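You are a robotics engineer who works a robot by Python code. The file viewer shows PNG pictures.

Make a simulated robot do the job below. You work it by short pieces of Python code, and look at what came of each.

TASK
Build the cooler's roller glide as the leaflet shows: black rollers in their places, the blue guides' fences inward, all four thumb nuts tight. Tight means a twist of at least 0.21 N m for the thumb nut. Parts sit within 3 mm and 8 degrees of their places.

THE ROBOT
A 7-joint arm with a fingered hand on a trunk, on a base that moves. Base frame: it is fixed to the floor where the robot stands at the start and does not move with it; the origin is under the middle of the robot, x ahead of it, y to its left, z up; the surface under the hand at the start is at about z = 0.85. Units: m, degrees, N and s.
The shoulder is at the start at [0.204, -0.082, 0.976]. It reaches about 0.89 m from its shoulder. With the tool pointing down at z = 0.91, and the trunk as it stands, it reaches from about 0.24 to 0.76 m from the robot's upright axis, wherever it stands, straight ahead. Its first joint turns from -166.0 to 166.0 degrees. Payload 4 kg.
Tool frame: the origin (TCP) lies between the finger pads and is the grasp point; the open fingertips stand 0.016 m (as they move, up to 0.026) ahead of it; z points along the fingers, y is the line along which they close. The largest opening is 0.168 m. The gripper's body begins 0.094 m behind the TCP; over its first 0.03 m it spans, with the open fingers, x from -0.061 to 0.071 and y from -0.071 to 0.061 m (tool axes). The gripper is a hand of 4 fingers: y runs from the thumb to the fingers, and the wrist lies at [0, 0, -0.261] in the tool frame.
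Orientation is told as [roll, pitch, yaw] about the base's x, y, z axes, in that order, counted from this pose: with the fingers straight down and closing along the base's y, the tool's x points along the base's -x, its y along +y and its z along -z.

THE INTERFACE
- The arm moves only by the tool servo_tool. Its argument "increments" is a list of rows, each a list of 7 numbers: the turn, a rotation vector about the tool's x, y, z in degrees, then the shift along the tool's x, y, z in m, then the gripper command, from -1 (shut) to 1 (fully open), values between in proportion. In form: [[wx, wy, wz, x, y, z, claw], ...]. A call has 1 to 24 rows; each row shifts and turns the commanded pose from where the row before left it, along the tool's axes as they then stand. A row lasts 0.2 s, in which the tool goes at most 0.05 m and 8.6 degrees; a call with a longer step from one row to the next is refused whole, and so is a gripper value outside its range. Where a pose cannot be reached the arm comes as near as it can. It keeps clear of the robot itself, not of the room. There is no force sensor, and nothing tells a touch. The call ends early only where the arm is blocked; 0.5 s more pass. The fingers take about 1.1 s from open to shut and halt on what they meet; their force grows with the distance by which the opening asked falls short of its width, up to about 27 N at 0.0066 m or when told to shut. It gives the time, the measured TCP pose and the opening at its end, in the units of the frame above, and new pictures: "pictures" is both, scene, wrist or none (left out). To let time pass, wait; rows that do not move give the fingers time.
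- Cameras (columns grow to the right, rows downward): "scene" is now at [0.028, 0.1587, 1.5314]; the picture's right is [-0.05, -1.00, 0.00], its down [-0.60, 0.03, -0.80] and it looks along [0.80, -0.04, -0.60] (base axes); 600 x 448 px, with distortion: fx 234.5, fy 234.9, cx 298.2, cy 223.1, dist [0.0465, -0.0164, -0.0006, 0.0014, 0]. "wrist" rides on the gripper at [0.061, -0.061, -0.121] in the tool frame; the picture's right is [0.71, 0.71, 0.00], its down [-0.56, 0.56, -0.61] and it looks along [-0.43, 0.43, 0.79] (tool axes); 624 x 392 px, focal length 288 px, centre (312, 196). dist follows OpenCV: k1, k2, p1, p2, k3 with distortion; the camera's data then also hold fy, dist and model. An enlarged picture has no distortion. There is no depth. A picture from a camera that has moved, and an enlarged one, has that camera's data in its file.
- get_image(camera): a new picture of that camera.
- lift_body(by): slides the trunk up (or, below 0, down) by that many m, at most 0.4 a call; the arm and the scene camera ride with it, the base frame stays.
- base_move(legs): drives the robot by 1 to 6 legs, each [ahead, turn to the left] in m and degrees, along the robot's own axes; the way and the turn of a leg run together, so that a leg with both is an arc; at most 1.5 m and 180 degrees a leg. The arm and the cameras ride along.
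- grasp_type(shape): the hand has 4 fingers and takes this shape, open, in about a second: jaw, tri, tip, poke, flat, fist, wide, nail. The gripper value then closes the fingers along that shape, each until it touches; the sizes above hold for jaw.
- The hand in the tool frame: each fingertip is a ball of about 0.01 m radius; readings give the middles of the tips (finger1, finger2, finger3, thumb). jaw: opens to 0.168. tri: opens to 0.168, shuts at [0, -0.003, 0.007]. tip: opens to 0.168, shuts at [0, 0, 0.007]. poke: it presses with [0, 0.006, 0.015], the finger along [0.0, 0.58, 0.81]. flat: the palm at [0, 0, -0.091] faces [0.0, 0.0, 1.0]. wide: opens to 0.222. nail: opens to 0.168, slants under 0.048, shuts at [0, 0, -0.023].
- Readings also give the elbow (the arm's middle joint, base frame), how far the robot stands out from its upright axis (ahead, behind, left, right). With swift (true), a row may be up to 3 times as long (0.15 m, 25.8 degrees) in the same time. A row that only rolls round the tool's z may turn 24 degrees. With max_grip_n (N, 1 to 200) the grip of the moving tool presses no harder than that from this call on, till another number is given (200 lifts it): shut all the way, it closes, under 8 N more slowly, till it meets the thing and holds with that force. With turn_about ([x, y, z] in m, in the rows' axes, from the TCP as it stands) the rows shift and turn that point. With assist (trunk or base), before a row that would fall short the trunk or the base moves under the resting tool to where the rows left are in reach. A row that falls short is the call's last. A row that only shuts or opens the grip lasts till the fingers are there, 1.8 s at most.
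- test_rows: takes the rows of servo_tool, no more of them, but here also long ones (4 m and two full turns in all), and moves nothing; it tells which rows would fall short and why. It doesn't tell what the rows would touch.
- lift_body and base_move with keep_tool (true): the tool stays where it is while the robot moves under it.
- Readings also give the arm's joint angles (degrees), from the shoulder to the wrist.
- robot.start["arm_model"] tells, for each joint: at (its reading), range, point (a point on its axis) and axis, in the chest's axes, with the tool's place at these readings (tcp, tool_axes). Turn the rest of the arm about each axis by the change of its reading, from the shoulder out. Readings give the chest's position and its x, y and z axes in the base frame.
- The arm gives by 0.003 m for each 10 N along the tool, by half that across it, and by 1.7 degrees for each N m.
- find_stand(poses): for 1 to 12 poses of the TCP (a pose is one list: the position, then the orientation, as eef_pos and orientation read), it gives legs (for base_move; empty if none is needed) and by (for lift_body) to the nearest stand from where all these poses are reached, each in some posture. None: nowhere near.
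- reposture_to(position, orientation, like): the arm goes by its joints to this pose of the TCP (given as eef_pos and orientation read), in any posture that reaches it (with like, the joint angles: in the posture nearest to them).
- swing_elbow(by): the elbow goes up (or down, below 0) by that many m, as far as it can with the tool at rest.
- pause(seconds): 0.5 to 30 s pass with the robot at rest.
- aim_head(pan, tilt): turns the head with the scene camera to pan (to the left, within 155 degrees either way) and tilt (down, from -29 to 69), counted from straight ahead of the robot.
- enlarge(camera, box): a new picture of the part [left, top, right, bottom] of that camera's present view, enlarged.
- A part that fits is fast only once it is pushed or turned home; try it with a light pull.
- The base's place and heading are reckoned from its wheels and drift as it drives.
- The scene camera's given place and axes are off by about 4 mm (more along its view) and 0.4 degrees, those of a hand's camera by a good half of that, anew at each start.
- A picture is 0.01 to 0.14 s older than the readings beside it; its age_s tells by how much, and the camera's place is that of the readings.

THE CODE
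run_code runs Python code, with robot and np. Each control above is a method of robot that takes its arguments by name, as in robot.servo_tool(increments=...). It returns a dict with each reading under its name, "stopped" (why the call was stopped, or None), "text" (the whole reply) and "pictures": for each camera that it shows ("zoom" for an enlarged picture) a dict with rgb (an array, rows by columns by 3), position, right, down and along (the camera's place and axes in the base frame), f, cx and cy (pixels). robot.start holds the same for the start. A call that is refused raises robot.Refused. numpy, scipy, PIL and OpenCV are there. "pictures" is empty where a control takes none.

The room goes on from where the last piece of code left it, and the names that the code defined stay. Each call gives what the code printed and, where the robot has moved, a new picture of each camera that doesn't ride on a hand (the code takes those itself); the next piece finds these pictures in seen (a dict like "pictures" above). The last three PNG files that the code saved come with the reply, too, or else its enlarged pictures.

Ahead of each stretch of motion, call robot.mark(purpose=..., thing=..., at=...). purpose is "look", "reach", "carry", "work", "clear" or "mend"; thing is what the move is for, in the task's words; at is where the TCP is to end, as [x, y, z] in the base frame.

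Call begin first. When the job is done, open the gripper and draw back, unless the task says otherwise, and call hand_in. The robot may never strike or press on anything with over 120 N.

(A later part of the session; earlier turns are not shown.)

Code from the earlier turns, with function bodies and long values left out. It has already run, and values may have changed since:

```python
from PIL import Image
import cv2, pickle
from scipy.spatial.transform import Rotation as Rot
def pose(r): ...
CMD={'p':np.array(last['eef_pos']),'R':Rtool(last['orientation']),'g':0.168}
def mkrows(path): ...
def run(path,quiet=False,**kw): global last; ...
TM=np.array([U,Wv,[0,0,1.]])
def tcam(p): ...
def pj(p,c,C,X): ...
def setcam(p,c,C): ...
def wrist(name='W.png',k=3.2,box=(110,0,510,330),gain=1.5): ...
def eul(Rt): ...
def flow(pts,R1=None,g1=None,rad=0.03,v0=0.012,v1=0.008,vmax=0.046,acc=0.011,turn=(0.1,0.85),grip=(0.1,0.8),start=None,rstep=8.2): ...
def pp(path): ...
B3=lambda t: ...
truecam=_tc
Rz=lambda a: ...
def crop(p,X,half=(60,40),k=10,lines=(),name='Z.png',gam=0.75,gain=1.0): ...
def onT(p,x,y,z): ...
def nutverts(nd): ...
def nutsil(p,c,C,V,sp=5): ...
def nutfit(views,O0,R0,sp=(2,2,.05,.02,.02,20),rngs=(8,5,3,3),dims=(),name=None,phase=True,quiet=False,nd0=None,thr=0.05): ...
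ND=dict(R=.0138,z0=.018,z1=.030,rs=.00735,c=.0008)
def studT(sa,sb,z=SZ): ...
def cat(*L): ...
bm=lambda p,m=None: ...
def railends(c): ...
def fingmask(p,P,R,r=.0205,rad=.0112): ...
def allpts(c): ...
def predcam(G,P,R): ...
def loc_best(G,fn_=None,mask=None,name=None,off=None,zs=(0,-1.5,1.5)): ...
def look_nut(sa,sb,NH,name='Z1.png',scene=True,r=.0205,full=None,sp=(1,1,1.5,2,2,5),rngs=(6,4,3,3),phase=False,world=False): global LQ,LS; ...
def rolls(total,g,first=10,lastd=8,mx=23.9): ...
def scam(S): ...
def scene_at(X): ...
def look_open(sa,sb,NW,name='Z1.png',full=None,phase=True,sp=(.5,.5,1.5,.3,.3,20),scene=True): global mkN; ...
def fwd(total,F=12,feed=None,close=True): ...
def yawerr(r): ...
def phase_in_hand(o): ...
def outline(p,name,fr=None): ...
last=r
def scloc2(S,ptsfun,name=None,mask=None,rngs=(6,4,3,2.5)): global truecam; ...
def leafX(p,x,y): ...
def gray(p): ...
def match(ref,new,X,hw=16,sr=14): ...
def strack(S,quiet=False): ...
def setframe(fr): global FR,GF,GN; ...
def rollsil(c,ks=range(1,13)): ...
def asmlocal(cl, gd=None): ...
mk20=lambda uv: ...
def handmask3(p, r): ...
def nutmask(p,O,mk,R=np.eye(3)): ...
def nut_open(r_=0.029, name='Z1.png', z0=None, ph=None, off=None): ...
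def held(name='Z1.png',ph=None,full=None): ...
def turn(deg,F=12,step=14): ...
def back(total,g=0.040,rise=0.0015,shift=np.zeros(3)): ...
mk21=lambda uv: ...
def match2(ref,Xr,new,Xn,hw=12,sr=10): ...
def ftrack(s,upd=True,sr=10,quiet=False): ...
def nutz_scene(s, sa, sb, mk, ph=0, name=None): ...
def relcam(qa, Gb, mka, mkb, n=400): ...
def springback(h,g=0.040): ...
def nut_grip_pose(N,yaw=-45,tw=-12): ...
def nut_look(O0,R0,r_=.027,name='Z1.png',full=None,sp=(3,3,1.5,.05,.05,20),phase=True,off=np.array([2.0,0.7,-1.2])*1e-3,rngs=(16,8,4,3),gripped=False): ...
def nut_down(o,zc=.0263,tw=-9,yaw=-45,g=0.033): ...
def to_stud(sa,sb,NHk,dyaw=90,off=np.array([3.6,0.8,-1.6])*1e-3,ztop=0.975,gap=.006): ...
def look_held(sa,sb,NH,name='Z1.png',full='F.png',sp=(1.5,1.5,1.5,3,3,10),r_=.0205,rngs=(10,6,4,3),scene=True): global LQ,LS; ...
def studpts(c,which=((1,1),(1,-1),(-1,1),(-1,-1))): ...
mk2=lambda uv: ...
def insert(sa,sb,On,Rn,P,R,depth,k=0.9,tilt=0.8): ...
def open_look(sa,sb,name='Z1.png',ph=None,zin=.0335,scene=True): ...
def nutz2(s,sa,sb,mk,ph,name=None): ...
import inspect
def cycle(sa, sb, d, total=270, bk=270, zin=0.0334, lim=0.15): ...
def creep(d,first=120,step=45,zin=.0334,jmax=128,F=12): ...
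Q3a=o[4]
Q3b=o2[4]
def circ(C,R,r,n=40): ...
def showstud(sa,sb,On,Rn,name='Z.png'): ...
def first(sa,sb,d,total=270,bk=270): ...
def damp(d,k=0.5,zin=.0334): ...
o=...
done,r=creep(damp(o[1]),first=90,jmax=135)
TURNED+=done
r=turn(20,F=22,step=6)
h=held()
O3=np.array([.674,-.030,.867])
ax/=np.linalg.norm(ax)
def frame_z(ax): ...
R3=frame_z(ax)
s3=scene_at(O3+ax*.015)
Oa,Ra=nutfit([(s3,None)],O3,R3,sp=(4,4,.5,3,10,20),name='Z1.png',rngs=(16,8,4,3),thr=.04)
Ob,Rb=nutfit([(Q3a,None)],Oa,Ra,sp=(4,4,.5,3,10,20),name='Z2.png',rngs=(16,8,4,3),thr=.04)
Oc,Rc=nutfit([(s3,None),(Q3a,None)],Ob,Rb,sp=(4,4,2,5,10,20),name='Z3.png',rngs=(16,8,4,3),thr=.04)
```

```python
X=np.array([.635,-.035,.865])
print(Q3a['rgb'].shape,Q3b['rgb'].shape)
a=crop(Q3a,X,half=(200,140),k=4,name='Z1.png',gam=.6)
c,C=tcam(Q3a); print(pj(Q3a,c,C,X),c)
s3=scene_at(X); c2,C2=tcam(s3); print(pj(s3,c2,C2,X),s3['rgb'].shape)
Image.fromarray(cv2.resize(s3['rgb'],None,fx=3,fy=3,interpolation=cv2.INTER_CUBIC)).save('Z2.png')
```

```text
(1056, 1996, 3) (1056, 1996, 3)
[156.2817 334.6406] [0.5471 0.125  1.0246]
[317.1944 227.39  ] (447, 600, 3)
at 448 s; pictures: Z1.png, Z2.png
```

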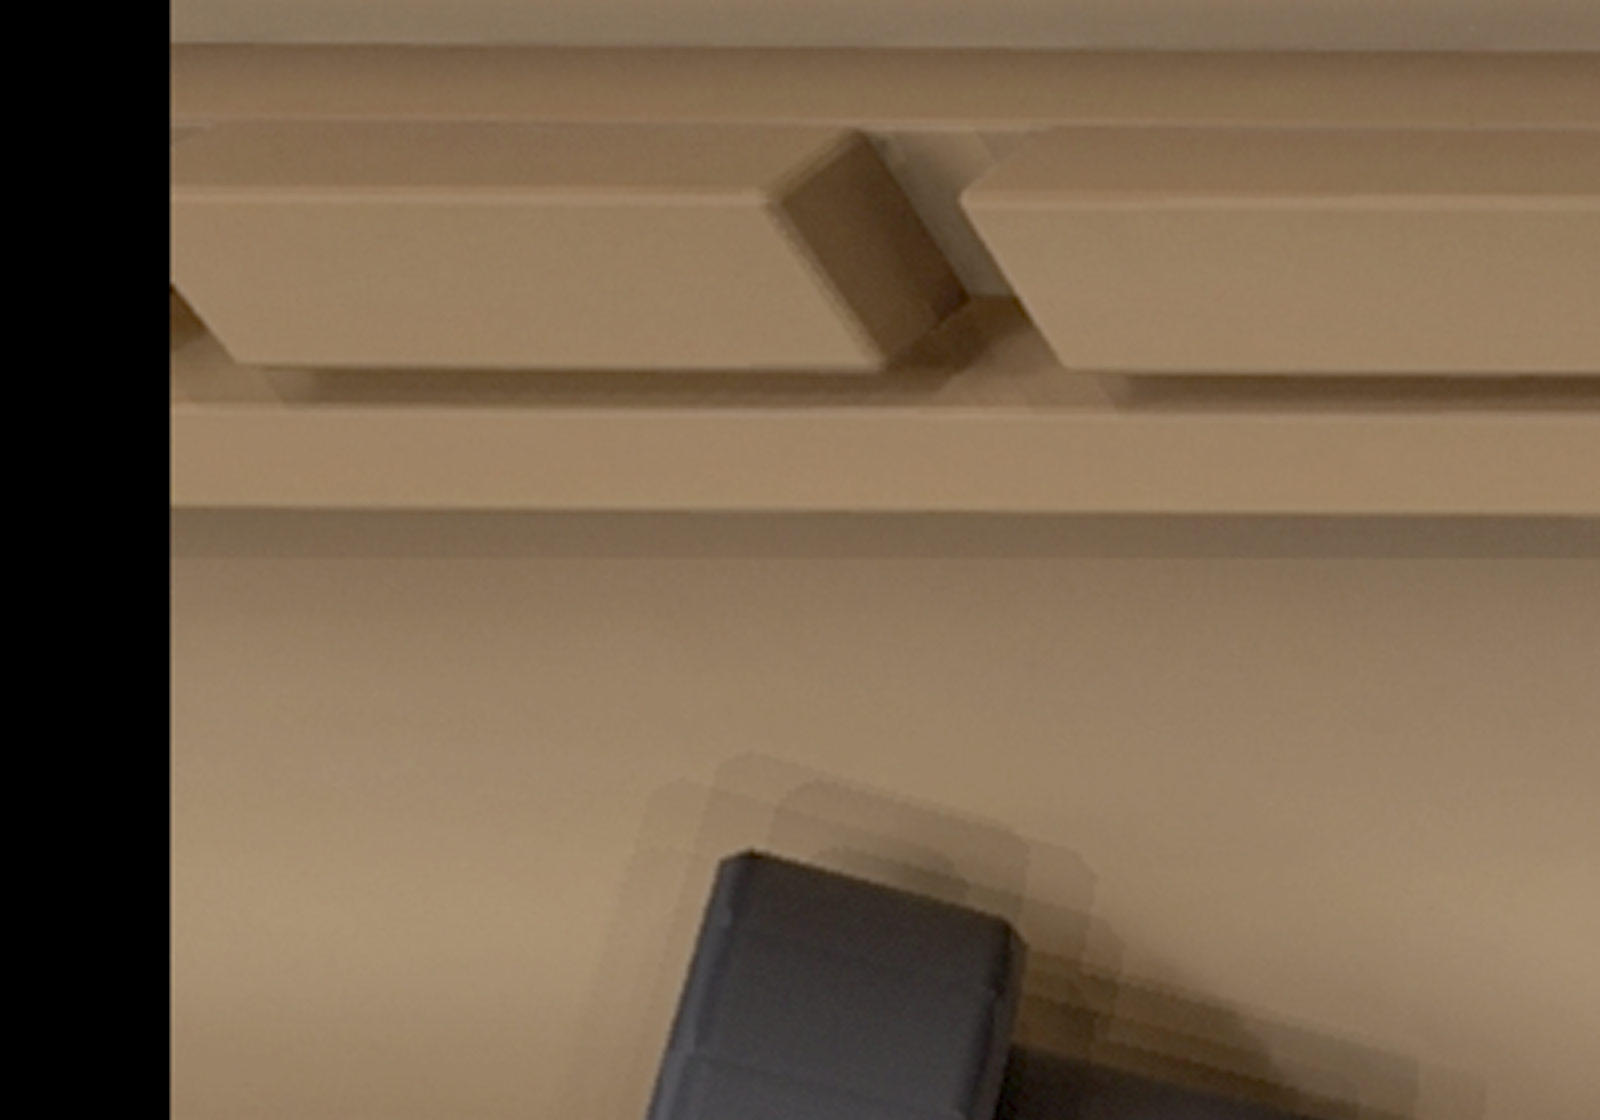

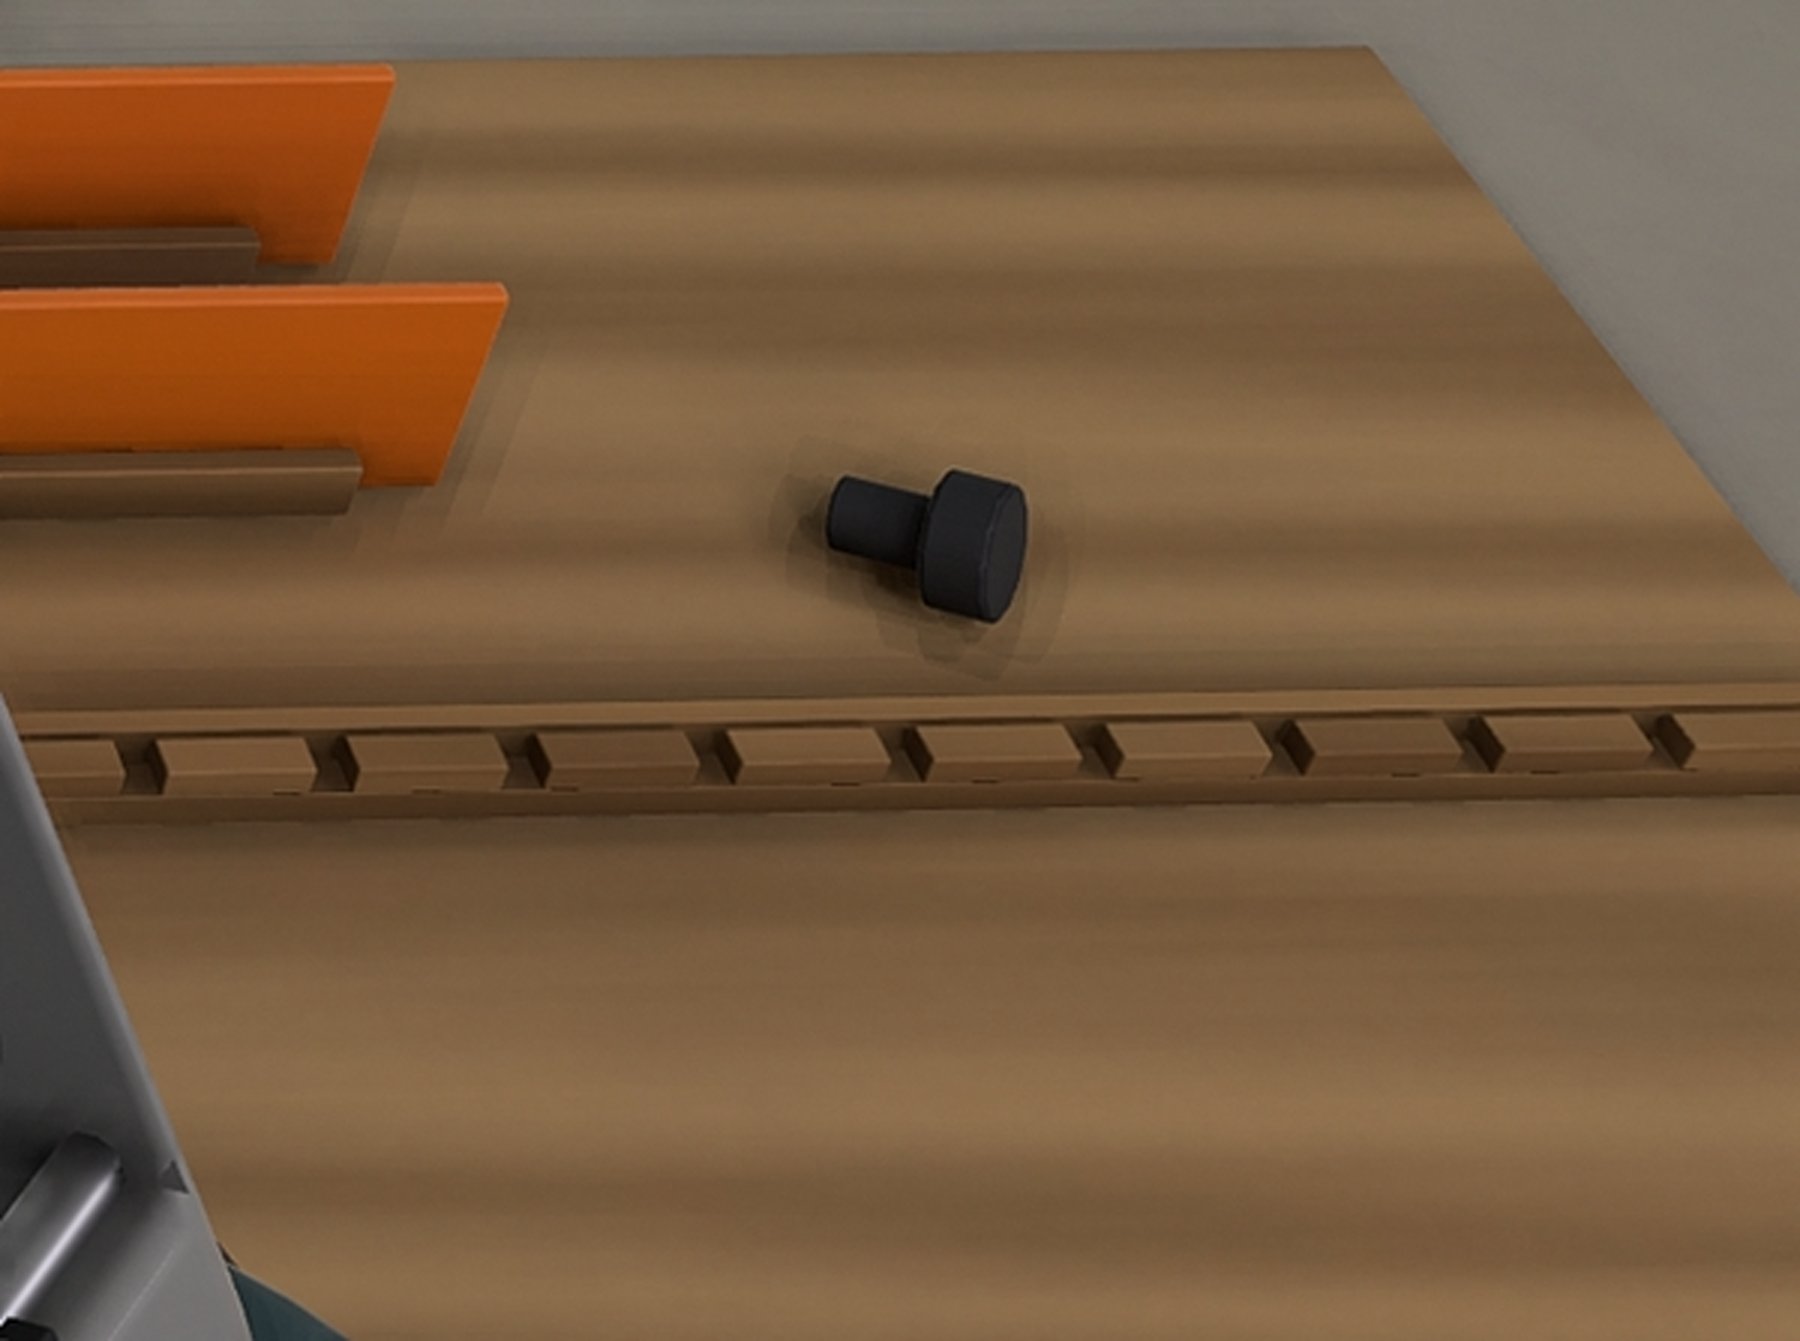

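```python
for z in (.868,.871,.8745,.878):
    print(z,'wrist',np.round(onT(Q3a,156,322,z)*1000,1),np.round(onT(Q3a,156,296,z)*1000,1),'scene',np.round(onT(s3,980/3,696/3,z)*1000,1),np.round(onT(s3,980/3,713/3,z)*1000,1))
# nut relative to each camera's own estimate
print('scene nut',np.round((Oa+Ra[:,2]*.024)*1000,1),'wrist nut',np.round((Ob+Rb[:,2]*.024)*1000,1))
from scipy.optimize import brentq,linprog
def sdf(p):  # nut axes, mm; returns distance and normal
    r=np.hypot(p[0],p[1]); er=np.array([p[0],p[1],0])/max(r,1e-9); best=None
    for (R_,z0,z1) in ((13.5,18,30),(7.35,0,18)):
        c=.8; dr=r-(R_-c); zc=np.clip(p[2],z0+c,z1-c); dz=p[2]-zc; dr=max(dr,0); d=np.hypot(dr,dz)
        n=(er*dr+np.array([0,0,dz]))/max(d,1e-9)
        if best is None or d-c<best[0]: best=(d-c,n)
    return best
def grasp(L1,de,ta,psi=45):
    mis=np.radians(71-L1); m=np.array([-np.sin(mis),0,np.cos(mis)]); t=np.array([np.cos(mis),0,np.sin(mis)]); y=np.array([0,1.,0])  # +x: down when lying
    c=np.array([0,0,24.])+de*m+ta*t; out=[]
    for k in range(4):
        an=np.radians(psi+90*k); e=np.cos(an)*t+np.sin(an)*y
        r=brentq(lambda r:sdf(c+r*e)[0]-10,8,50); P_=c+r*e; n=sdf(P_)[1]; out.append((r,e,n,P_-10*n,P_))
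    return out
def minmu(g):
    for mu in np.arange(0,1.3,.05):
        cols=[];rad=[]
        for i,(r,e,n,pc,P_) in enumerate(g):
            a=np.cross(n,[.3,.5,.8]); a/=np.linalg.norm(a); b=np.cross(n,a)
            for th in np.arange(0,360,30):
                f=-n+mu*(np.cos(np.radians(th))*a+np.sin(np.radians(th))*b); v=np.zeros(4); v[i]=-f@e
                cols.append(np.r_[f,np.cross(pc,f)/10,v])
        s=linprog(np.zeros(len(cols)),A_eq=np.array(cols).T,b_eq=np.r_[np.zeros(6),np.ones(4)])
        if s.status==0: return round(mu,2)
for L1 in (0,10,15,20,25):
    for de in (0,2,4,6):
        res=[]
        for ta in (-4,-2,0,2):
            g=grasp(L1,de,ta); res.append((ta,minmu(g),round(g[0][0],1),round(g[1][0],1)))
        print(L1,de,res)
```

```text
0.868 wrist [630.8 -30.3 868. ] [625.8 -27.  868. ] scene [629.4 -36.7 868. ] [625.6 -34.8 868. ]
0.871 wrist [629.2 -27.4 871. ] [624.3 -24.  871. ] scene [627.2 -34.6 871. ] [623.4 -32.7 871. ]
0.8745 wrist [627.3 -23.9 874.5] [622.5 -20.6 874.5] scene [624.6 -32.1 874.5] [620.8 -30.2 874.5]
0.878 wrist [625.5 -20.4 878. ] [620.8 -17.3 878. ] scene [622.  -29.6 878. ] [618.2 -27.8 878. ]
scene nut [659.6 -47.6 874.7] wrist nut [661.9 -47.  873.9]
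0 0 [(-4, np.float64(0.6), 26.3, 22.7), (-2, np.float64(0.65), 24.6, 23.0), (0, np.float64(0.7), 22.7, 23.3), (2, np.float64(0.55), 20.6, 24.6)]
0 2 [(-4, np.float64(0.7), 26.0, 21.6), (-2, np.float64(0.7), 24.2, 22.0), (0, np.float64(0.55), 22.2, 23.0), (2, np.float64(0.65), 19.9, 24.8)]
0 4 [(-4, np.float64(0.8), 25.5, 20.3), (-2, np.float64(0.6), 23.6, 21.2), (0, np.float64(0.6), 21.5, 23.1), (2, np.float64(0.65), 19.1, 24.9)]
0 6 [(-4, np.float64(0.6), 24.9, 19.3), (-2, np.float64(0.6), 22.9, 21.3), (0, np.float64(0.6), 20.7, 23.1), (2, np.float64(0.6), 18.2, 24.7)]
10 0 [(-4, np.float64(0.6), 26.7, 20.9), (-2, np.float64(0.6), 25.1, 21.5), (0, np.float64(0.5), 23.3, 23.3), (2, np.float64(0.6), 21.4, 25.1)]
10 2 [(-4, np.float64(0.55), 26.3, 19.9), (-2, np.float64(0.55), 24.6, 21.9), (0, np.float64(0.65), 22.7, 23.7), (2, np.float64(0.75), 20.7, 25.3)]
10 4 [(-4, np.float64(0.65), 25.7, 20.2), (-2, np.float64(0.7), 23.9, 22.0), (0, np.float64(0.75), 21.9, 23.7), (2, np.float64(0.85), 19.7, 25.3)]
10 6 [(-4, np.float64(0.7), 24.9, 20.2), (-2, np.float64(0.75), 23.0, 22.0), (0, np.float64(0.85), 20.8, 23.6), (2, np.float64(0.9), 18.3, 25.1)]
15 0 [(-4, np.float64(0.65), 26.8, 19.9), (-2, np.float64(0.55), 25.3, 21.8), (0, np.float64(0.45), 23.6, 23.6), (2, np.float64(0.55), 21.8, 25.3)]
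15 2 [(-4, np.float64(0.5), 26.5, 20.4), (-2, np.float64(0.55), 24.8, 22.2), (0, np.float64(0.65), 23.1, 23.9), (2, np.float64(0.7), 21.1, 25.5)]
15 4 [(-4, np.float64(0.6), 25.8, 20.6), (-2, np.float64(0.7), 24.1, 22.4), (0, np.float64(0.75), 22.2, 24.0), (2, np.float64(0.9), 20.1, 25.5)]
15 6 [(-4, np.float64(0.75), 25.0, 20.5), (-2, np.float64(0.8), 23.1, 22.2), (0, np.float64(0.9), 21.0, 23.7), (2, np.float64(1.0), 18.7, 25.1)]
20 0 [(-4, np.float64(0.55), 27.0, 20.4), (-2, np.float64(0.45), 25.5, 22.2), (0, np.float64(0.4), 23.9, 23.9), (2, np.float64(0.45), 22.2, 25.5)]
20 2 [(-4, np.float64(0.45), 26.6, 20.8), (-2, np.float64(0.5), 25.1, 22.6), (0, np.float64(0.55), 23.4, 24.2), (2, np.float64(0.65), 21.6, 25.7)]
20 4 [(-4, np.float64(0.6), 26.0, 20.9), (-2, np.float64(0.65), 24.4, 22.6), (0, np.float64(0.75), 22.6, 24.1), (2, np.float64(0.85), 20.6, 25.6)]
20 6 [(-4, np.float64(0.75), 25.1, 20.7), (-2, np.float64(0.8), 23.4, 22.3), (0, np.float64(0.9), 21.4, 23.8), (2, np.float64(1.05), 19.1, 25.1)]
25 0 [(-4, np.float64(0.4), 27.1, 20.8), (-2, np.float64(0.35), 25.7, 22.6), (0, np.float64(0.3), 24.2, 24.2), (2, np.float64(0.35), 22.6, 25.7)]
25 2 [(-4, np.float64(0.35), 26.8, 21.1), (-2, np.float64(0.4), 25.3, 22.8), (0, np.float64(0.5), 23.7, 24.3), (2, np.float64(0.55), 22.0, 25.8)]
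25 4 [(-4, np.float64(0.5), 26.2, 21.1), (-2, np.float64(0.6), 24.7, 22.7), (0, np.float64(0.65), 22.9, 24.2), (2, np.float64(0.75), 21.1, 25.6)]
25 6 [(-4, np.float64(0.7), 25.3, 20.8), (-2, np.float64(0.8), 23.6, 22.3), (0, np.float64(0.85), 21.8, 23.7), (2, np.float64(1.0), 19.7, 25.0)]
at 448 s; pictures: none, as the robot has not moved
```

```python
for L1 in (10,15,20,25):
    for de in (0,2,4,6,8):
        res=[]
        for ta in (-6,-4,-2,0,2):
            try:
                g=grasp(L1,de,ta,psi=0); res.append((ta,float(minmu(g) or 9),round(g[0][0],1),round(g[1][0],1),round(g[2][0],1)))
            except Exception as e: res.append((ta,'x'))
        print(L1,de,res)
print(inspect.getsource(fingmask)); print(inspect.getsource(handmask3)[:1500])
```

```text
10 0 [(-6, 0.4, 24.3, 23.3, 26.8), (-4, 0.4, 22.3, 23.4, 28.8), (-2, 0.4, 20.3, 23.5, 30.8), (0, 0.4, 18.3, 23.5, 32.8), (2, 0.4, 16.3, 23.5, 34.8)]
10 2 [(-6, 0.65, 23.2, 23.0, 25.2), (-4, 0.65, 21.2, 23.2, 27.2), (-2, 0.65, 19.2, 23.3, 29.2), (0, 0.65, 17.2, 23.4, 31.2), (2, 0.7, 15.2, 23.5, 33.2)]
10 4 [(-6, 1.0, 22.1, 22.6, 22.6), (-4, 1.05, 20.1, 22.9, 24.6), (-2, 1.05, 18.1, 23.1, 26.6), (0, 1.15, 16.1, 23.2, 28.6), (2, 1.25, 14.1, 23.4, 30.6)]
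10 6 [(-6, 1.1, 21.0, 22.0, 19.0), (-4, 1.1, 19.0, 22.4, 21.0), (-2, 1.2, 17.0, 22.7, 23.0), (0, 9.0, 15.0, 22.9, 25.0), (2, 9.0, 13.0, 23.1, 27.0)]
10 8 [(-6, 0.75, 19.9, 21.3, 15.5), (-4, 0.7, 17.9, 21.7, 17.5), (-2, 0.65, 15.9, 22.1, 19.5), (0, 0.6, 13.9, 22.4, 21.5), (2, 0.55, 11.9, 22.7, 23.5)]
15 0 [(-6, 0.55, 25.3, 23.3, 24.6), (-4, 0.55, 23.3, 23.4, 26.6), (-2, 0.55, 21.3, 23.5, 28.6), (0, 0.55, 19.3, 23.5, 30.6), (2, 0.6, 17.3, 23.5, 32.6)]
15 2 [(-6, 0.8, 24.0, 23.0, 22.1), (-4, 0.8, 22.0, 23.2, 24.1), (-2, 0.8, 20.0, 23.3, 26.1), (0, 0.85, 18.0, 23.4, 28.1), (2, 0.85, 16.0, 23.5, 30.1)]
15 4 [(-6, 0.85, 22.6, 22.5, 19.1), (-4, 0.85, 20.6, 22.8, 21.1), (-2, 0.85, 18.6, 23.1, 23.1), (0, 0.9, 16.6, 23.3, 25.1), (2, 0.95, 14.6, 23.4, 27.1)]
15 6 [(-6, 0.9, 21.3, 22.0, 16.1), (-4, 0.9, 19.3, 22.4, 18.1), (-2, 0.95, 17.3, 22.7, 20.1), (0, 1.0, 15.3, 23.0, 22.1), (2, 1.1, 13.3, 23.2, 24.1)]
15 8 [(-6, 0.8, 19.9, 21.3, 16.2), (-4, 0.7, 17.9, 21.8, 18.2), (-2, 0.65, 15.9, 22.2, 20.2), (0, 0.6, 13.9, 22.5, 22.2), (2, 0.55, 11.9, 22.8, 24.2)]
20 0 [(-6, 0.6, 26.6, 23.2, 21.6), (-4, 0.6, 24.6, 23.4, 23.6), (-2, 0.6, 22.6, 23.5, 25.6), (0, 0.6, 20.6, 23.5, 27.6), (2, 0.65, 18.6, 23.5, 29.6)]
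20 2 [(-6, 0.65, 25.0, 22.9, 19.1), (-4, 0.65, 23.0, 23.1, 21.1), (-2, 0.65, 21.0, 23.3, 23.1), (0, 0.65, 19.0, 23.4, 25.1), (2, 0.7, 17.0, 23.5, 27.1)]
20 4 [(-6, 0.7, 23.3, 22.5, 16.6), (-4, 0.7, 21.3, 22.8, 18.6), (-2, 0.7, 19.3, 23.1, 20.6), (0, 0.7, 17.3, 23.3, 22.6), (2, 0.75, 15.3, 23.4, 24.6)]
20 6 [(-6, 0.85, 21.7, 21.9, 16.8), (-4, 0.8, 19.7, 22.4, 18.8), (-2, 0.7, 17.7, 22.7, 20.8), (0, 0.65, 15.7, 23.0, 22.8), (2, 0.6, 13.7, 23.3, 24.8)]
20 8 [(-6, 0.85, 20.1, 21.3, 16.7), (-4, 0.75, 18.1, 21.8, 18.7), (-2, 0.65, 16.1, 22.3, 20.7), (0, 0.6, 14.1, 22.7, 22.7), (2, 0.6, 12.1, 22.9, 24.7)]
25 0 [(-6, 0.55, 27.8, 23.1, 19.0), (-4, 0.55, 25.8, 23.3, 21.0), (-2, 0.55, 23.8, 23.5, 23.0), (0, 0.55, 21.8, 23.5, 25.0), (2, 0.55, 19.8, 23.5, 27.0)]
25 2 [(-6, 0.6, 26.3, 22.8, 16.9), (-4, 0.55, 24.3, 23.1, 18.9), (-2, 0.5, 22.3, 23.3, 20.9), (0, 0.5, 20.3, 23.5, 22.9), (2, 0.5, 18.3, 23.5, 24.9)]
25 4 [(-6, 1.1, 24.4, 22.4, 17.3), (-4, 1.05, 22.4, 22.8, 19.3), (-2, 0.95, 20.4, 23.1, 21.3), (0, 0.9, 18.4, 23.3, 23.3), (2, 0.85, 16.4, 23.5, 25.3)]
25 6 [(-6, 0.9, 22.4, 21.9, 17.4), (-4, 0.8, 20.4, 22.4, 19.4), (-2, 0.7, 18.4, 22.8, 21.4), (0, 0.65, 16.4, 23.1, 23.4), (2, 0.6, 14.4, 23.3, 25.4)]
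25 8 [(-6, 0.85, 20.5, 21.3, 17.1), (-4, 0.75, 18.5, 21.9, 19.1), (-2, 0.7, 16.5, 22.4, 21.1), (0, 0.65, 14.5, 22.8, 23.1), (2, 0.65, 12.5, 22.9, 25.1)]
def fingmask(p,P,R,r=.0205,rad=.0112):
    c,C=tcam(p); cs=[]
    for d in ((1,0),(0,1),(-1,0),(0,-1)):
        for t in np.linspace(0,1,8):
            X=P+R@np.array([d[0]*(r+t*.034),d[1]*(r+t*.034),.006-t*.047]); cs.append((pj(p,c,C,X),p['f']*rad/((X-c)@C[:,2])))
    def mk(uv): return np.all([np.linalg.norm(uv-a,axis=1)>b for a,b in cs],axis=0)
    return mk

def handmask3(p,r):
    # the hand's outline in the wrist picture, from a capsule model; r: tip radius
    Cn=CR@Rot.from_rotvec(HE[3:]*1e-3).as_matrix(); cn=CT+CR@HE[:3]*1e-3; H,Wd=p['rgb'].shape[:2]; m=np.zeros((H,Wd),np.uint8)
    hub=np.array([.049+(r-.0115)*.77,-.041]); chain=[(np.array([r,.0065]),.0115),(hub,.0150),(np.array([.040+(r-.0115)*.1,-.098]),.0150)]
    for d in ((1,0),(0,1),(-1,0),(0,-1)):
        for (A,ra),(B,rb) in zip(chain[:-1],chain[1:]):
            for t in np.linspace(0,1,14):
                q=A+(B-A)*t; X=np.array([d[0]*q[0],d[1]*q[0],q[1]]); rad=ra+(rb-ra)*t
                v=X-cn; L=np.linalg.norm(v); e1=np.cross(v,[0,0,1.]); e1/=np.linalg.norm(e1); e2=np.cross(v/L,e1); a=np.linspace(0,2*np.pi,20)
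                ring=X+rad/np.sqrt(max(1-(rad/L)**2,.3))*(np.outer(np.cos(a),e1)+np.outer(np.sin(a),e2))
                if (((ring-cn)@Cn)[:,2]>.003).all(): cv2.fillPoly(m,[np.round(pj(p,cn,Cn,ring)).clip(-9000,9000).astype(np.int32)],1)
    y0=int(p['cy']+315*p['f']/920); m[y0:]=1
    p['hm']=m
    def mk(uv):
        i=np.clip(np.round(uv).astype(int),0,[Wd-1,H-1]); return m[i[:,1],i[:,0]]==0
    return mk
at 448 s; pictures: none, as the robot has not moved
```

```python
O3=(Oa+Ob)/2; n3=Rb[:,2]; h3=np.r_[n3[:2],0]; h3/=np.linalg.norm(h3); HC3=O3+n3*.024; Z=np.array([0,0,1.])
def pick3(HC,h,L1=20,de=.005,ta=-.004,k=0):
    m=h*np.sin(np.radians(L1))+Z*np.cos(np.radians(L1)); t=h*np.cos(np.radians(L1))-Z*np.sin(np.radians(L1))
    R=np.c_[t,np.cross(-m,t),-m]@Rz(90*k); return HC+de*m+ta*t+m*.0065,R
def caps(r):
    hub=np.array([.049+(r-.0115)*.77,-.041]); chain=[(np.array([r,.0065]),.0102),(hub,.0135),(np.array([.040+(r-.0115)*.1,-.098]),.0150)]; out=[]
    for i,d in enumerate(((1,0),(0,1),(-1,0),(0,-1))):
        for (A,ra),(B,rb) in zip(chain[:-1],chain[1:]):
            for t in np.linspace(0,1,14):
                q=A+(B-A)*t; out.append([d[0]*q[0],d[1]*q[0],q[1],ra+(rb-ra)*t,i])
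    return np.array(out)
BODY=np.array([[0,0,-z_,.055,4] for z_ in np.linspace(.14,.26,8)]+[[.061,-.061,-.135,.03,5]])
for L1 in (15,20,25):
    P_,R_=pick3(HC3,h3,L1); cp=caps(.0255); X=P_+cp[:,:3]@R_.T
    dw=np.hypot(np.maximum(X[:,0]-(HC3[0]-.0348),0),np.maximum(X[:,2]-.8745,0))-cp[:,3]
    print(L1,'wall',[round(dw[cp[:,4]==i].min()*1000,1) for i in range(4)],'board',round((X[:,2]-cp[:,3]).min()*1000-859.9,1))
sc=tcam(s3)[0]; ST=studT(-1,-1); print(sc,ST)
def vis(pts,cam,X,rad):
    out=[]
    for p in pts:
        d=cam-p; L=np.linalg.norm(d); d/=L; t=np.clip((X-p)@d,0,L); out.append((np.linalg.norm(X-p-np.outer(t,d),axis=1)>rad).all())
    return np.array(out)
def silpts(O,cam):
    d=cam-O; d[2]=0; d/=np.linalg.norm(d); e=np.cross(Z,d); a=np.radians(np.linspace(-90,90,13))
    ring=O+.00735*(np.outer(np.cos(a),d)+np.outer(np.sin(a),e))
    stud_=[O+s*.003*e-Z*z_ for s in (-1,1) for z_ in (.008,.012,.016)]
    top=O+Z*.030+.0135*(np.outer(-np.cos(a),d)+np.outer(np.sin(a),e))
    return ring,np.array(stud_),top
for k in range(4):
    P_,R_=pick3(HC3,h3,20,k=k); Rn3=frame_z(n3); NH=(R_.T@(O3-P_),R_.T@Rn3)
    Rup=Rot.from_rotvec(np.cross(n3,Z)/np.linalg.norm(np.cross(n3,Z))*np.arccos(n3[2])).as_matrix()@R_
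    m=-Rup[:,2]; az0=np.degrees(np.arctan2(m[1],m[0]))
    for az in (120,135,150,180,225,240,255):
        R1=Rz(az-az0)@Rup; O=ST+Z*.006; P1=O-R1@NH[0]; cp=np.r_[caps(.0205),BODY]; X=P1+cp[:,:3]@R1.T; wc=P1+R1@np.array([.061,-.061,-.121])
        f=lambda v:''.join('#' if x else '.' for x in v)
        print(k,az,'scene',*[f(vis(p,sc,X,cp[:,3])) for p in silpts(O,sc)],' wrist',*[f(vis(p,wc,X[cp[:,4]<4],cp[cp[:,4]<4,3])) for p in silpts(O,wc)],np.round((wc-O)*1000))
```

```text
15 wall [np.float64(3.6), np.float64(7.3), np.float64(44.4), np.float64(45.4)] board 3.6
20 wall [np.float64(0.9), np.float64(6.8), np.float64(44.2), np.float64(45.1)] board 1.6
25 wall [np.float64(-2.2), np.float64(6.2), np.float64(44.0), np.float64(44.7)] board -0.3
[0.1336 0.4338 1.5324] [0.6347 0.3467 0.9054]
0 120 scene ............. ...... ##.##......##  wrist ......##....# ...### ##.......#.## [ 19.  89. 152.]
0 135 scene ............. ...... #.###......##  wrist ......##....# ...### ##.......#.## [ -4.  91. 152.]
0 150 scene ............. ...... ..........###  wrist ......##....# ...### ##.......#.## [-28.  86. 152.]
0 180 scene ............. ...... .............  wrist ......##....# ...### ##.......#.## [-67.  61. 152.]
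0 225 scene ............. ...... #............  wrist ......##....# ...### ##.......#.## [-91.  -4. 152.]
0 240 scene ............. ...... #.......#####  wrist ......##....# ...### ##.......#.## [-86. -28. 152.]
0 255 scene ###.......... ..#... ........#####  wrist ......##....# ...### ##.......#.## [-76. -49. 152.]
1 120 scene ............. ...... ...........##  wrist #....##...... ###... ##.#.......## [-86.  28. 152.]
1 135 scene ............. ...... .............  wrist #....##...... ###... ##.#.......## [-91.   4. 152.]
1 150 scene ............. ...... .............  wrist #....##...... ###... ##.#.......## [-89. -19. 152.]
1 180 scene ............. ...... .............  wrist #....##...... ###... ##.#.......## [-67. -61. 152.]
1 225 scene ............. ...... #.......#####  wrist #....##...... ###... ##.#.......## [ -4. -91. 152.]
1 240 scene ............. ...... #.......#####  wrist #....##...... ###... ##.#.......## [ 19. -89. 152.]
1 255 scene ###.......... ..#... ........#####  wrist #....##...... ###... ##.#.......## [ 42. -81. 152.]
2 120 scene ............. ...... ##.##......##  wrist ........##### .##### .#####...##.. [-125.   94.   57.]
2 135 scene ............. ...... #.###......##  wrist ........##### .##### .#####...##.. [-145.   59.   57.]
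2 150 scene ............. ...... ..........###  wrist ........##### .##### .#####...##.. [-155.   19.   57.]
2 180 scene ............. ...... .............  wrist ........##### .##### .#####...##.. [-144.  -61.   57.]
2 225 scene ............. ...... #.......#####  wrist ........##### .##### .#####...##.. [ -59. -145.   57.]
2 240 scene ............. ...... #.......#####  wrist ........##### .##### .#####...##.. [ -19. -155.   57.]
2 255 scene ###.......... ..#... ........#####  wrist ........##### .##### .#####...##.. [  22. -155.   57.]
3 120 scene ............. ...... ##.##......##  wrist #####........ ###.## ..##...#####. [-19. 155.  57.]
3 135 scene ............. ...... #.###......##  wrist #####........ ###.## ..##...#####. [-59. 145.  57.]
3 150 scene ............. ...... ..........###  wrist #####........ ###.## ..##...#####. [-94. 125.  57.]
3 180 scene ............. ...... .............  wrist #####........ ###.## ..##...#####. [-144.   61.   57.]
3 225 scene ............. ...... #.......#####  wrist #####........ ###.## ..##...#####. [-145.  -59.   57.]
3 240 scene ............. ...... #.......#####  wrist #####........ ###.## ..##...#####. [-125.  -94.   57.]
3 255 scene ###.......... ..#... ........#####  wrist #####........ ###.## ..##...#####. [ -96. -123.   57.]
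at 448 s; pictures: none, as the robot has not moved
```

```python
L1=18; K3=2; AZ=255
Pp,Rp=pick3(HC3,h3,L1,k=K3); Rn3=frame_z(n3); NH3=(Rp.T@(O3-Pp),Rp.T@Rn3); print('in hand',np.round(NH3[0]*1000,1),np.round(NH3[1][:,2],3))
def upright(R_,NH,az):
    n=(R_@NH[1])[:,2]; ax=np.cross(n,Z); Rup=Rot.from_rotvec(ax/np.linalg.norm(ax)*np.arccos(n[2])).as_matrix()@R_
    m=-Rup[:,2]; return Rz(az-np.degrees(np.arctan2(m[1],m[0])))@Rup
Rs=upright(Rp,NH3,AZ); Ps=ST+Z*.006-Rs@NH3[0]; print(Ps,np.round(-Rs[:,2],3),eul(Rs),eul(Rp))
rv=Rot.from_matrix(Rs@Rp.T).as_rotvec(degrees=True); print('turn',rv,np.linalg.norm(rv))
def twist_path(Ra_,Rb_,sign,n):
    # swing the tool axis the short way, and roll about it in the given sense
    za,zb=Ra_[:,2],Rb_[:,2]; ax=np.cross(za,zb); sw=ax/np.linalg.norm(ax)*np.arccos(np.clip(za@zb,-1,1))
    M=(Rot.from_rotvec(sw).as_matrix()@Ra_).T@Rb_; ro=np.degrees(np.arctan2(M[1,0],M[0,0]))
    if ro*sign<0: ro+=360*sign
    print('swing',round(np.degrees(np.linalg.norm(sw)),1),'roll',round(ro,1))
    return lambda s: Rot.from_rotvec(sw*s).as_matrix()@Ra_@Rz(ro*s)
a=CMD['p'].copy(); a[2]=.98
for sg in (-1,1):
    f=twist_path(Rp,Rs,sg,0)
    pts=[(a,CMD['R'],.031),(B3(Pp+Z*.09),TM.T@Rp,.031),(B3(Pp),TM.T@Rp,.031),(B3(Pp+Z*.09),TM.T@Rp,.02)]
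    pts+=[(B3((Pp+Z*.09)*(1-s)+(Ps+Z*.04)*s),TM.T@f(s),.02) for s in np.linspace(0,1,9)[1:]]+[(B3(Ps-Z*.012),TM.T@Rs,.02)]
    t=robot.test_rows(increments=mkrows(pts)); print(sg,t['text'][:700]); print({k:v for k,v in t.items() if k not in('text','pictures')})
```

```text
in hand [15.2  0.  25.9] [-0.799 -0.    -0.602]
[0.6317 0.3355 0.9391] [-0.207 -0.771  0.602] [ 52.039  -11.9289  80.8392] [  13.4481  -12.0766 -131.1842]
turn [  44.9526   81.7461 -127.0143] 157.59377097084948
swing 37.7 roll -203.7
-1 every row is in reach
fingertips at the last pose, as now bent (base frame): [[0.671, 0.222, 0.9], [0.651, 0.25, 0.924], [0.686, 0.254, 0.948], [0.706, 0.226, 0.924]]
{'stopped': None, 'every row is in reach': '', 'fingertips at the last pose, as now bent (base frame)': [[0.671, 0.222, 0.9], [0.651, 0.25, 0.924], [0.686, 0.254, 0.948], [0.706, 0.226, 0.924]]}
swing 37.7 roll 156.3
1 would fall short: row 11, 12, 13 (row 11: joint 7 at its end (1 is at the shoulder); short by 0.028 m and 12.0 degrees; another posture of the arm reaches the last pose; with assist the robot looks for a place from which the rows are in reach)
fingertips at the last pose, as now bent (base frame): [[0.671, 0.222, 0.9], [0.651, 0.25, 0.924], [0.686, 0.254, 0.948], [0.706, 0.226, 0.924]]
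{'stopped': None, 'would fall short': 'row 11, 12, 13 (row 11: joint 7 at its end (1 is at the shoulder); short by 0.028 m and 12.0 degrees; another posture of the arm reaches the last pose; with assist the robot looks for a place from which the rows are in reach)', 'fingertips at the last pose, as now bent (base frame)': [[0.671, 0.222, 0.9], [0.651, 0.25, 0.924], [0.686, 0.254, 0.948], [0.706, 0.226, 0.924]]}
at 448 s; pictures: scene
```

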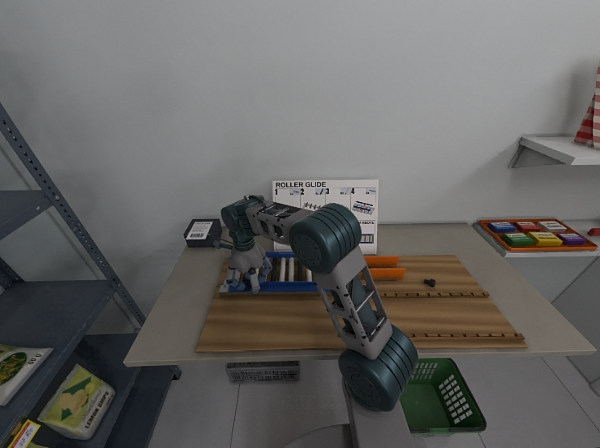

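```python
OFF3=np.array([2.0,0.7,-1.2])*1e-3
robot.mark(purpose='mend',thing='toppled thumb nut',at=[float(x) for x in B3(Pp)])
m3=-Rp[:,2]; hov=B3(Pp+m3*.030-OFF3); b=B3(Pp+m3*.105-OFF3); a=CMD['p'].copy(); a[2]=0.98
path=flow([a,b,hov],TM.T@Rp,0.031,rad=0.03,v0=0.007,v1=0.008,turn=(0.2,0.8),grip=(0.3,0.7)); pp(path)
r=run(path)
def look3(O0,R0,r_=.0255,name='Z1.png',full='F.png',sp=(3,3,1.5,3,3,20),rngs=(16,8,4,3),rad=.0108,phase=True):
    G=wrist(full,box=(0,0,624,330),gain=1.3); Rr=TM@pose(last)[1]; P=TM@CMD['p']+OFF3; q=setcam(G,*truecam(predcam(G,P,Rr)))
    O,Rn=nutfit([(q,fingmask(q,P,Rr,r=r_,rad=rad))],O0,R0,sp=sp,name=name,thr=.04,rngs=rngs,phase=phase)
    print('in hand',np.round(Rr.T@(O-P)*1000,2),'axis',np.round(Rr.T@Rn[:,2],3),'head centre in hand',np.round(Rr.T@(O+Rn[:,2]*.024-P)*1000,2),'elev',round(np.degrees(np.arcsin(Rn[2,2])),1),'heading',round(np.degrees(np.arctan2(Rn[1,2],Rn[0,2])),1))
    return O,Rn,P,Rr,q
o=look3(O3,Rb)
```

```text
21 rows
[[637. 637. 637. 637. 637. 637. 637. 637. 637. 637. 637. 637. 637. 637. 637. 637. 638. 644. 648. 651. 652.]
 [569. 569. 553. 513. 468. 423. 378. 333. 288. 243. 198. 154. 109.  64.  19. -24. -60. -64. -59. -56. -54.]
 [934. 954. 978. 981. 981. 982. 982. 983. 983. 984. 984. 985. 985. 986. 987. 987. 983. 957. 936. 923. 916.]]
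t 453.0 uwz [649.4 -53.6 916.9] rot(u,w,z) [  13.15  -12.26 -131.33] err mm [-3.1  0.9  0.6] deg [-0.27 -0.14 -0.18] open 0.031 stop None
   q [62.5, -20.6, 28.9, 90.2, -33.0, 55.4, 30.5] tips [[0.0244, 0.0003, 0.0055], [0.0003, 0.025, 0.0073], [-0.0256, -0.0001, 0.0059], [0.0009, -0.0245, 0.0073]] chest z 1.0558
nut: O [677.33 -29.51 867.07] axis [-0.649 -0.721  0.241] shift [ 1.4   0.9   0.48  5.09 -1.89 -0.13] sd [0.21 0.27 1.03 1.18 1.35 7.84] inl [(30, 37)] sc 0.57
in hand [16.95  0.08 55.95] axis [-0.849  0.014 -0.528] head centre in hand [-3.44  0.43 43.29] elev 14.0 heading -132.0
at 453 s; pictures: scene, F.png, Z1.png
```

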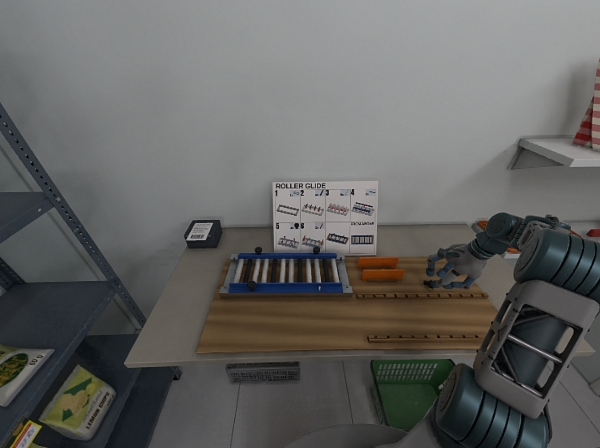

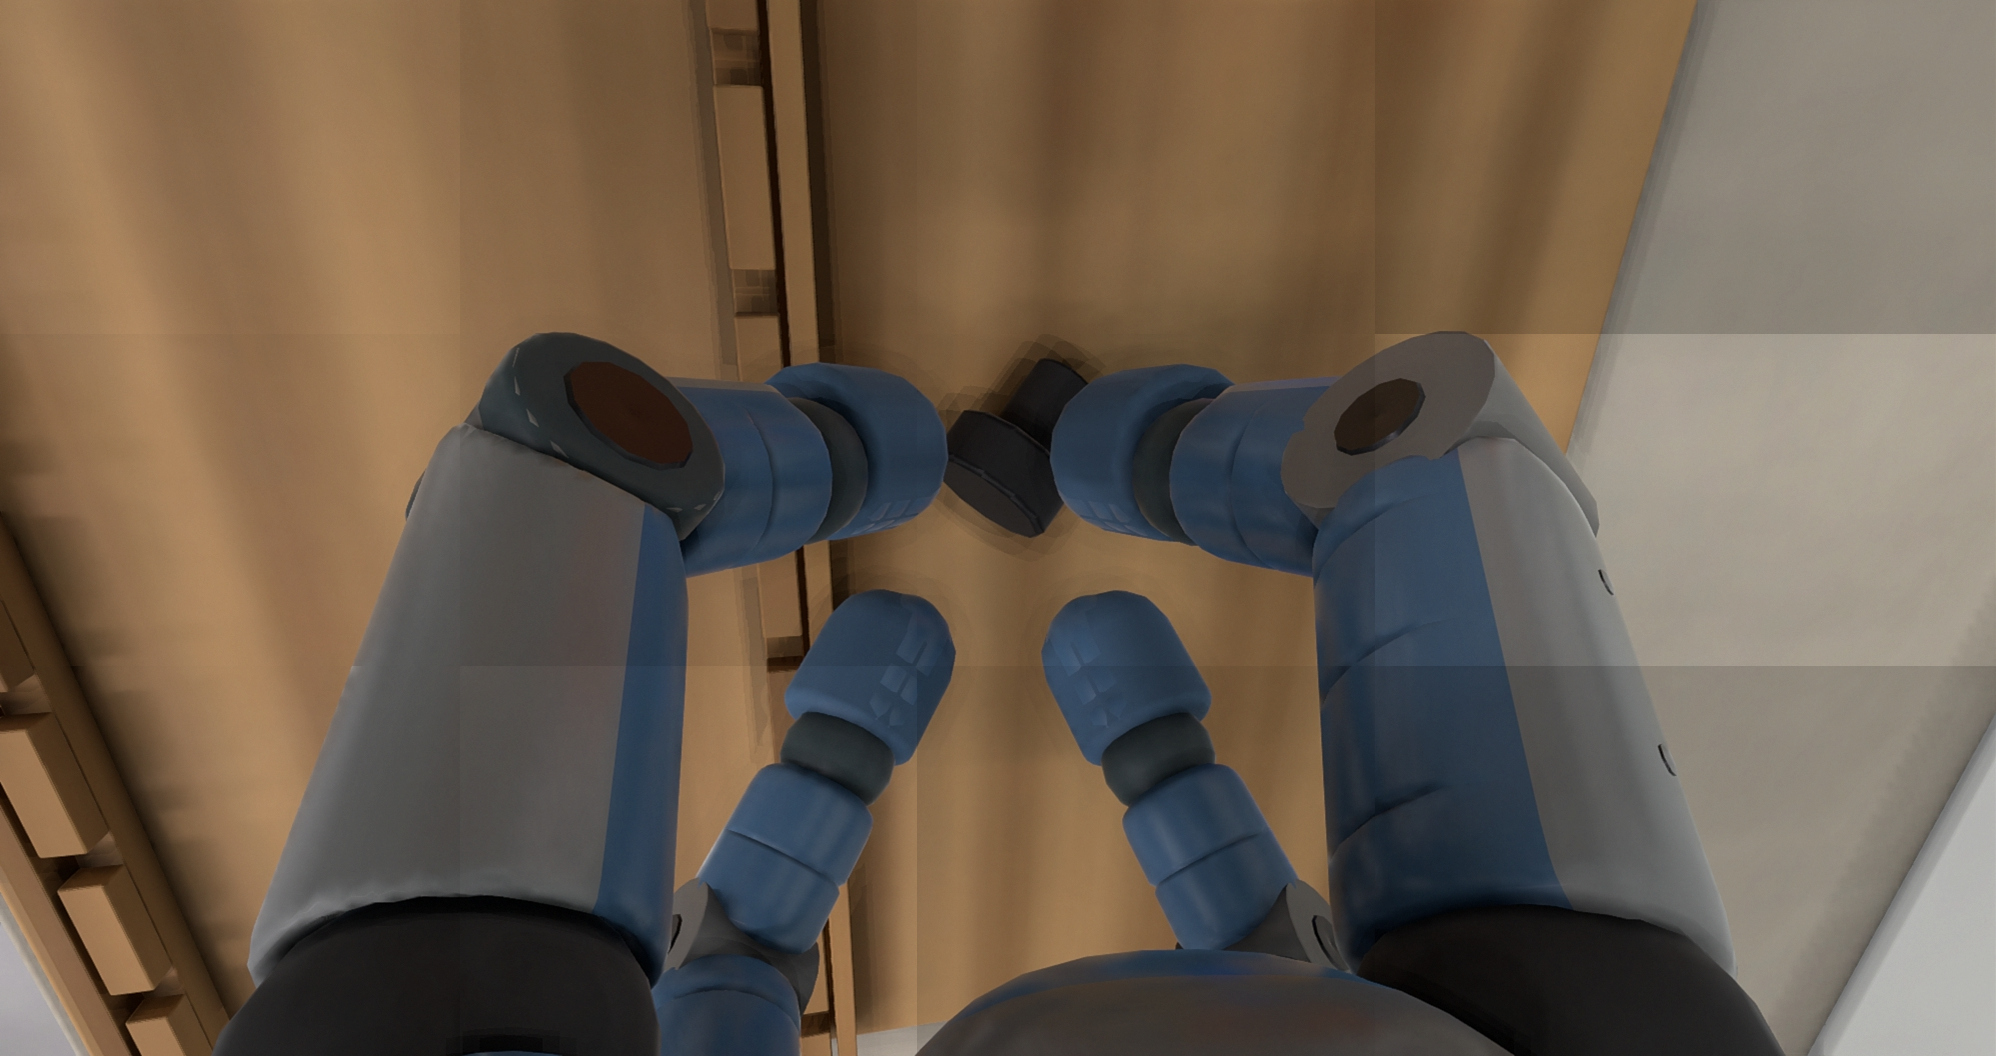

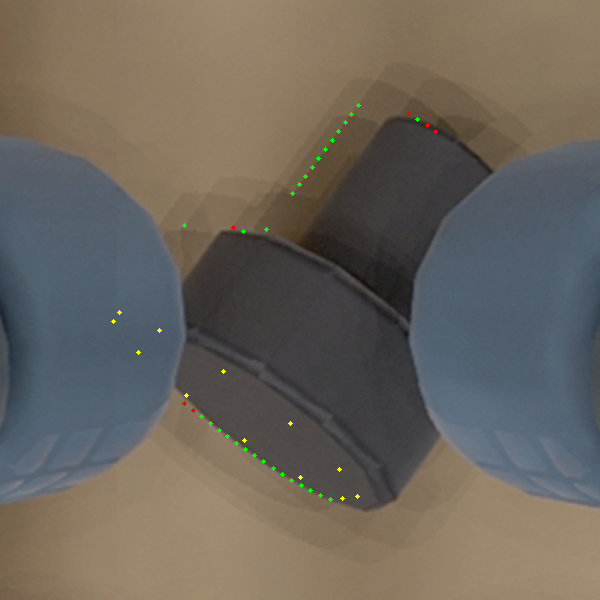

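```python
O,Rn,P,Rr,q=o; mk=fingmask(q,P,Rr,r=.0255,rad=.0108)
O,Rn=nutfit([(q,mk)],O3+np.array([.0045,0,0]),Rb,sp=(3,3,1.5,1,1,3),name='Z1.png',thr=.08,rngs=(12,8,4,3),phase=True)
print('in hand',np.round(Rr.T@(O-P)*1000,2),'axis',np.round(Rr.T@Rn[:,2],3),'head centre in hand',np.round(Rr.T@(O+Rn[:,2]*.024-P)*1000,2),'elev',round(np.degrees(np.arcsin(Rn[2,2])),1),'heading',round(np.degrees(np.arctan2(Rn[1,2],Rn[0,2])),1))
print('wall far edge',np.round(onT(q,808,300,.8745)*1000,1),np.round(onT(q,822,500,.8745)*1000,1))
s3=scene_at(HC3); Image.fromarray(cv2.resize(s3['rgb'],None,fx=2,fy=2,interpolation=cv2.INTER_CUBIC)).save('Z2.png')
```

```text
nut: O [680.31 -31.41 865.13] axis [-0.644 -0.697  0.317] shift [-0.12 -1.01 -1.45  0.16 -0.63  1.65] sd [0.14 0.15 0.57 0.62 0.56 1.99] inl [(57, 59)] sc 0.33
in hand [16.95  3.55 58.  ] axis [-0.805  0.003 -0.593] head centre in hand [-2.38  3.61 43.78] elev 18.5 heading -132.7
wall far edge [629.1 -14.3 874.5] [629.2 -50.8 874.5]
at 453 s; pictures: Z1.png, Z2.png
```

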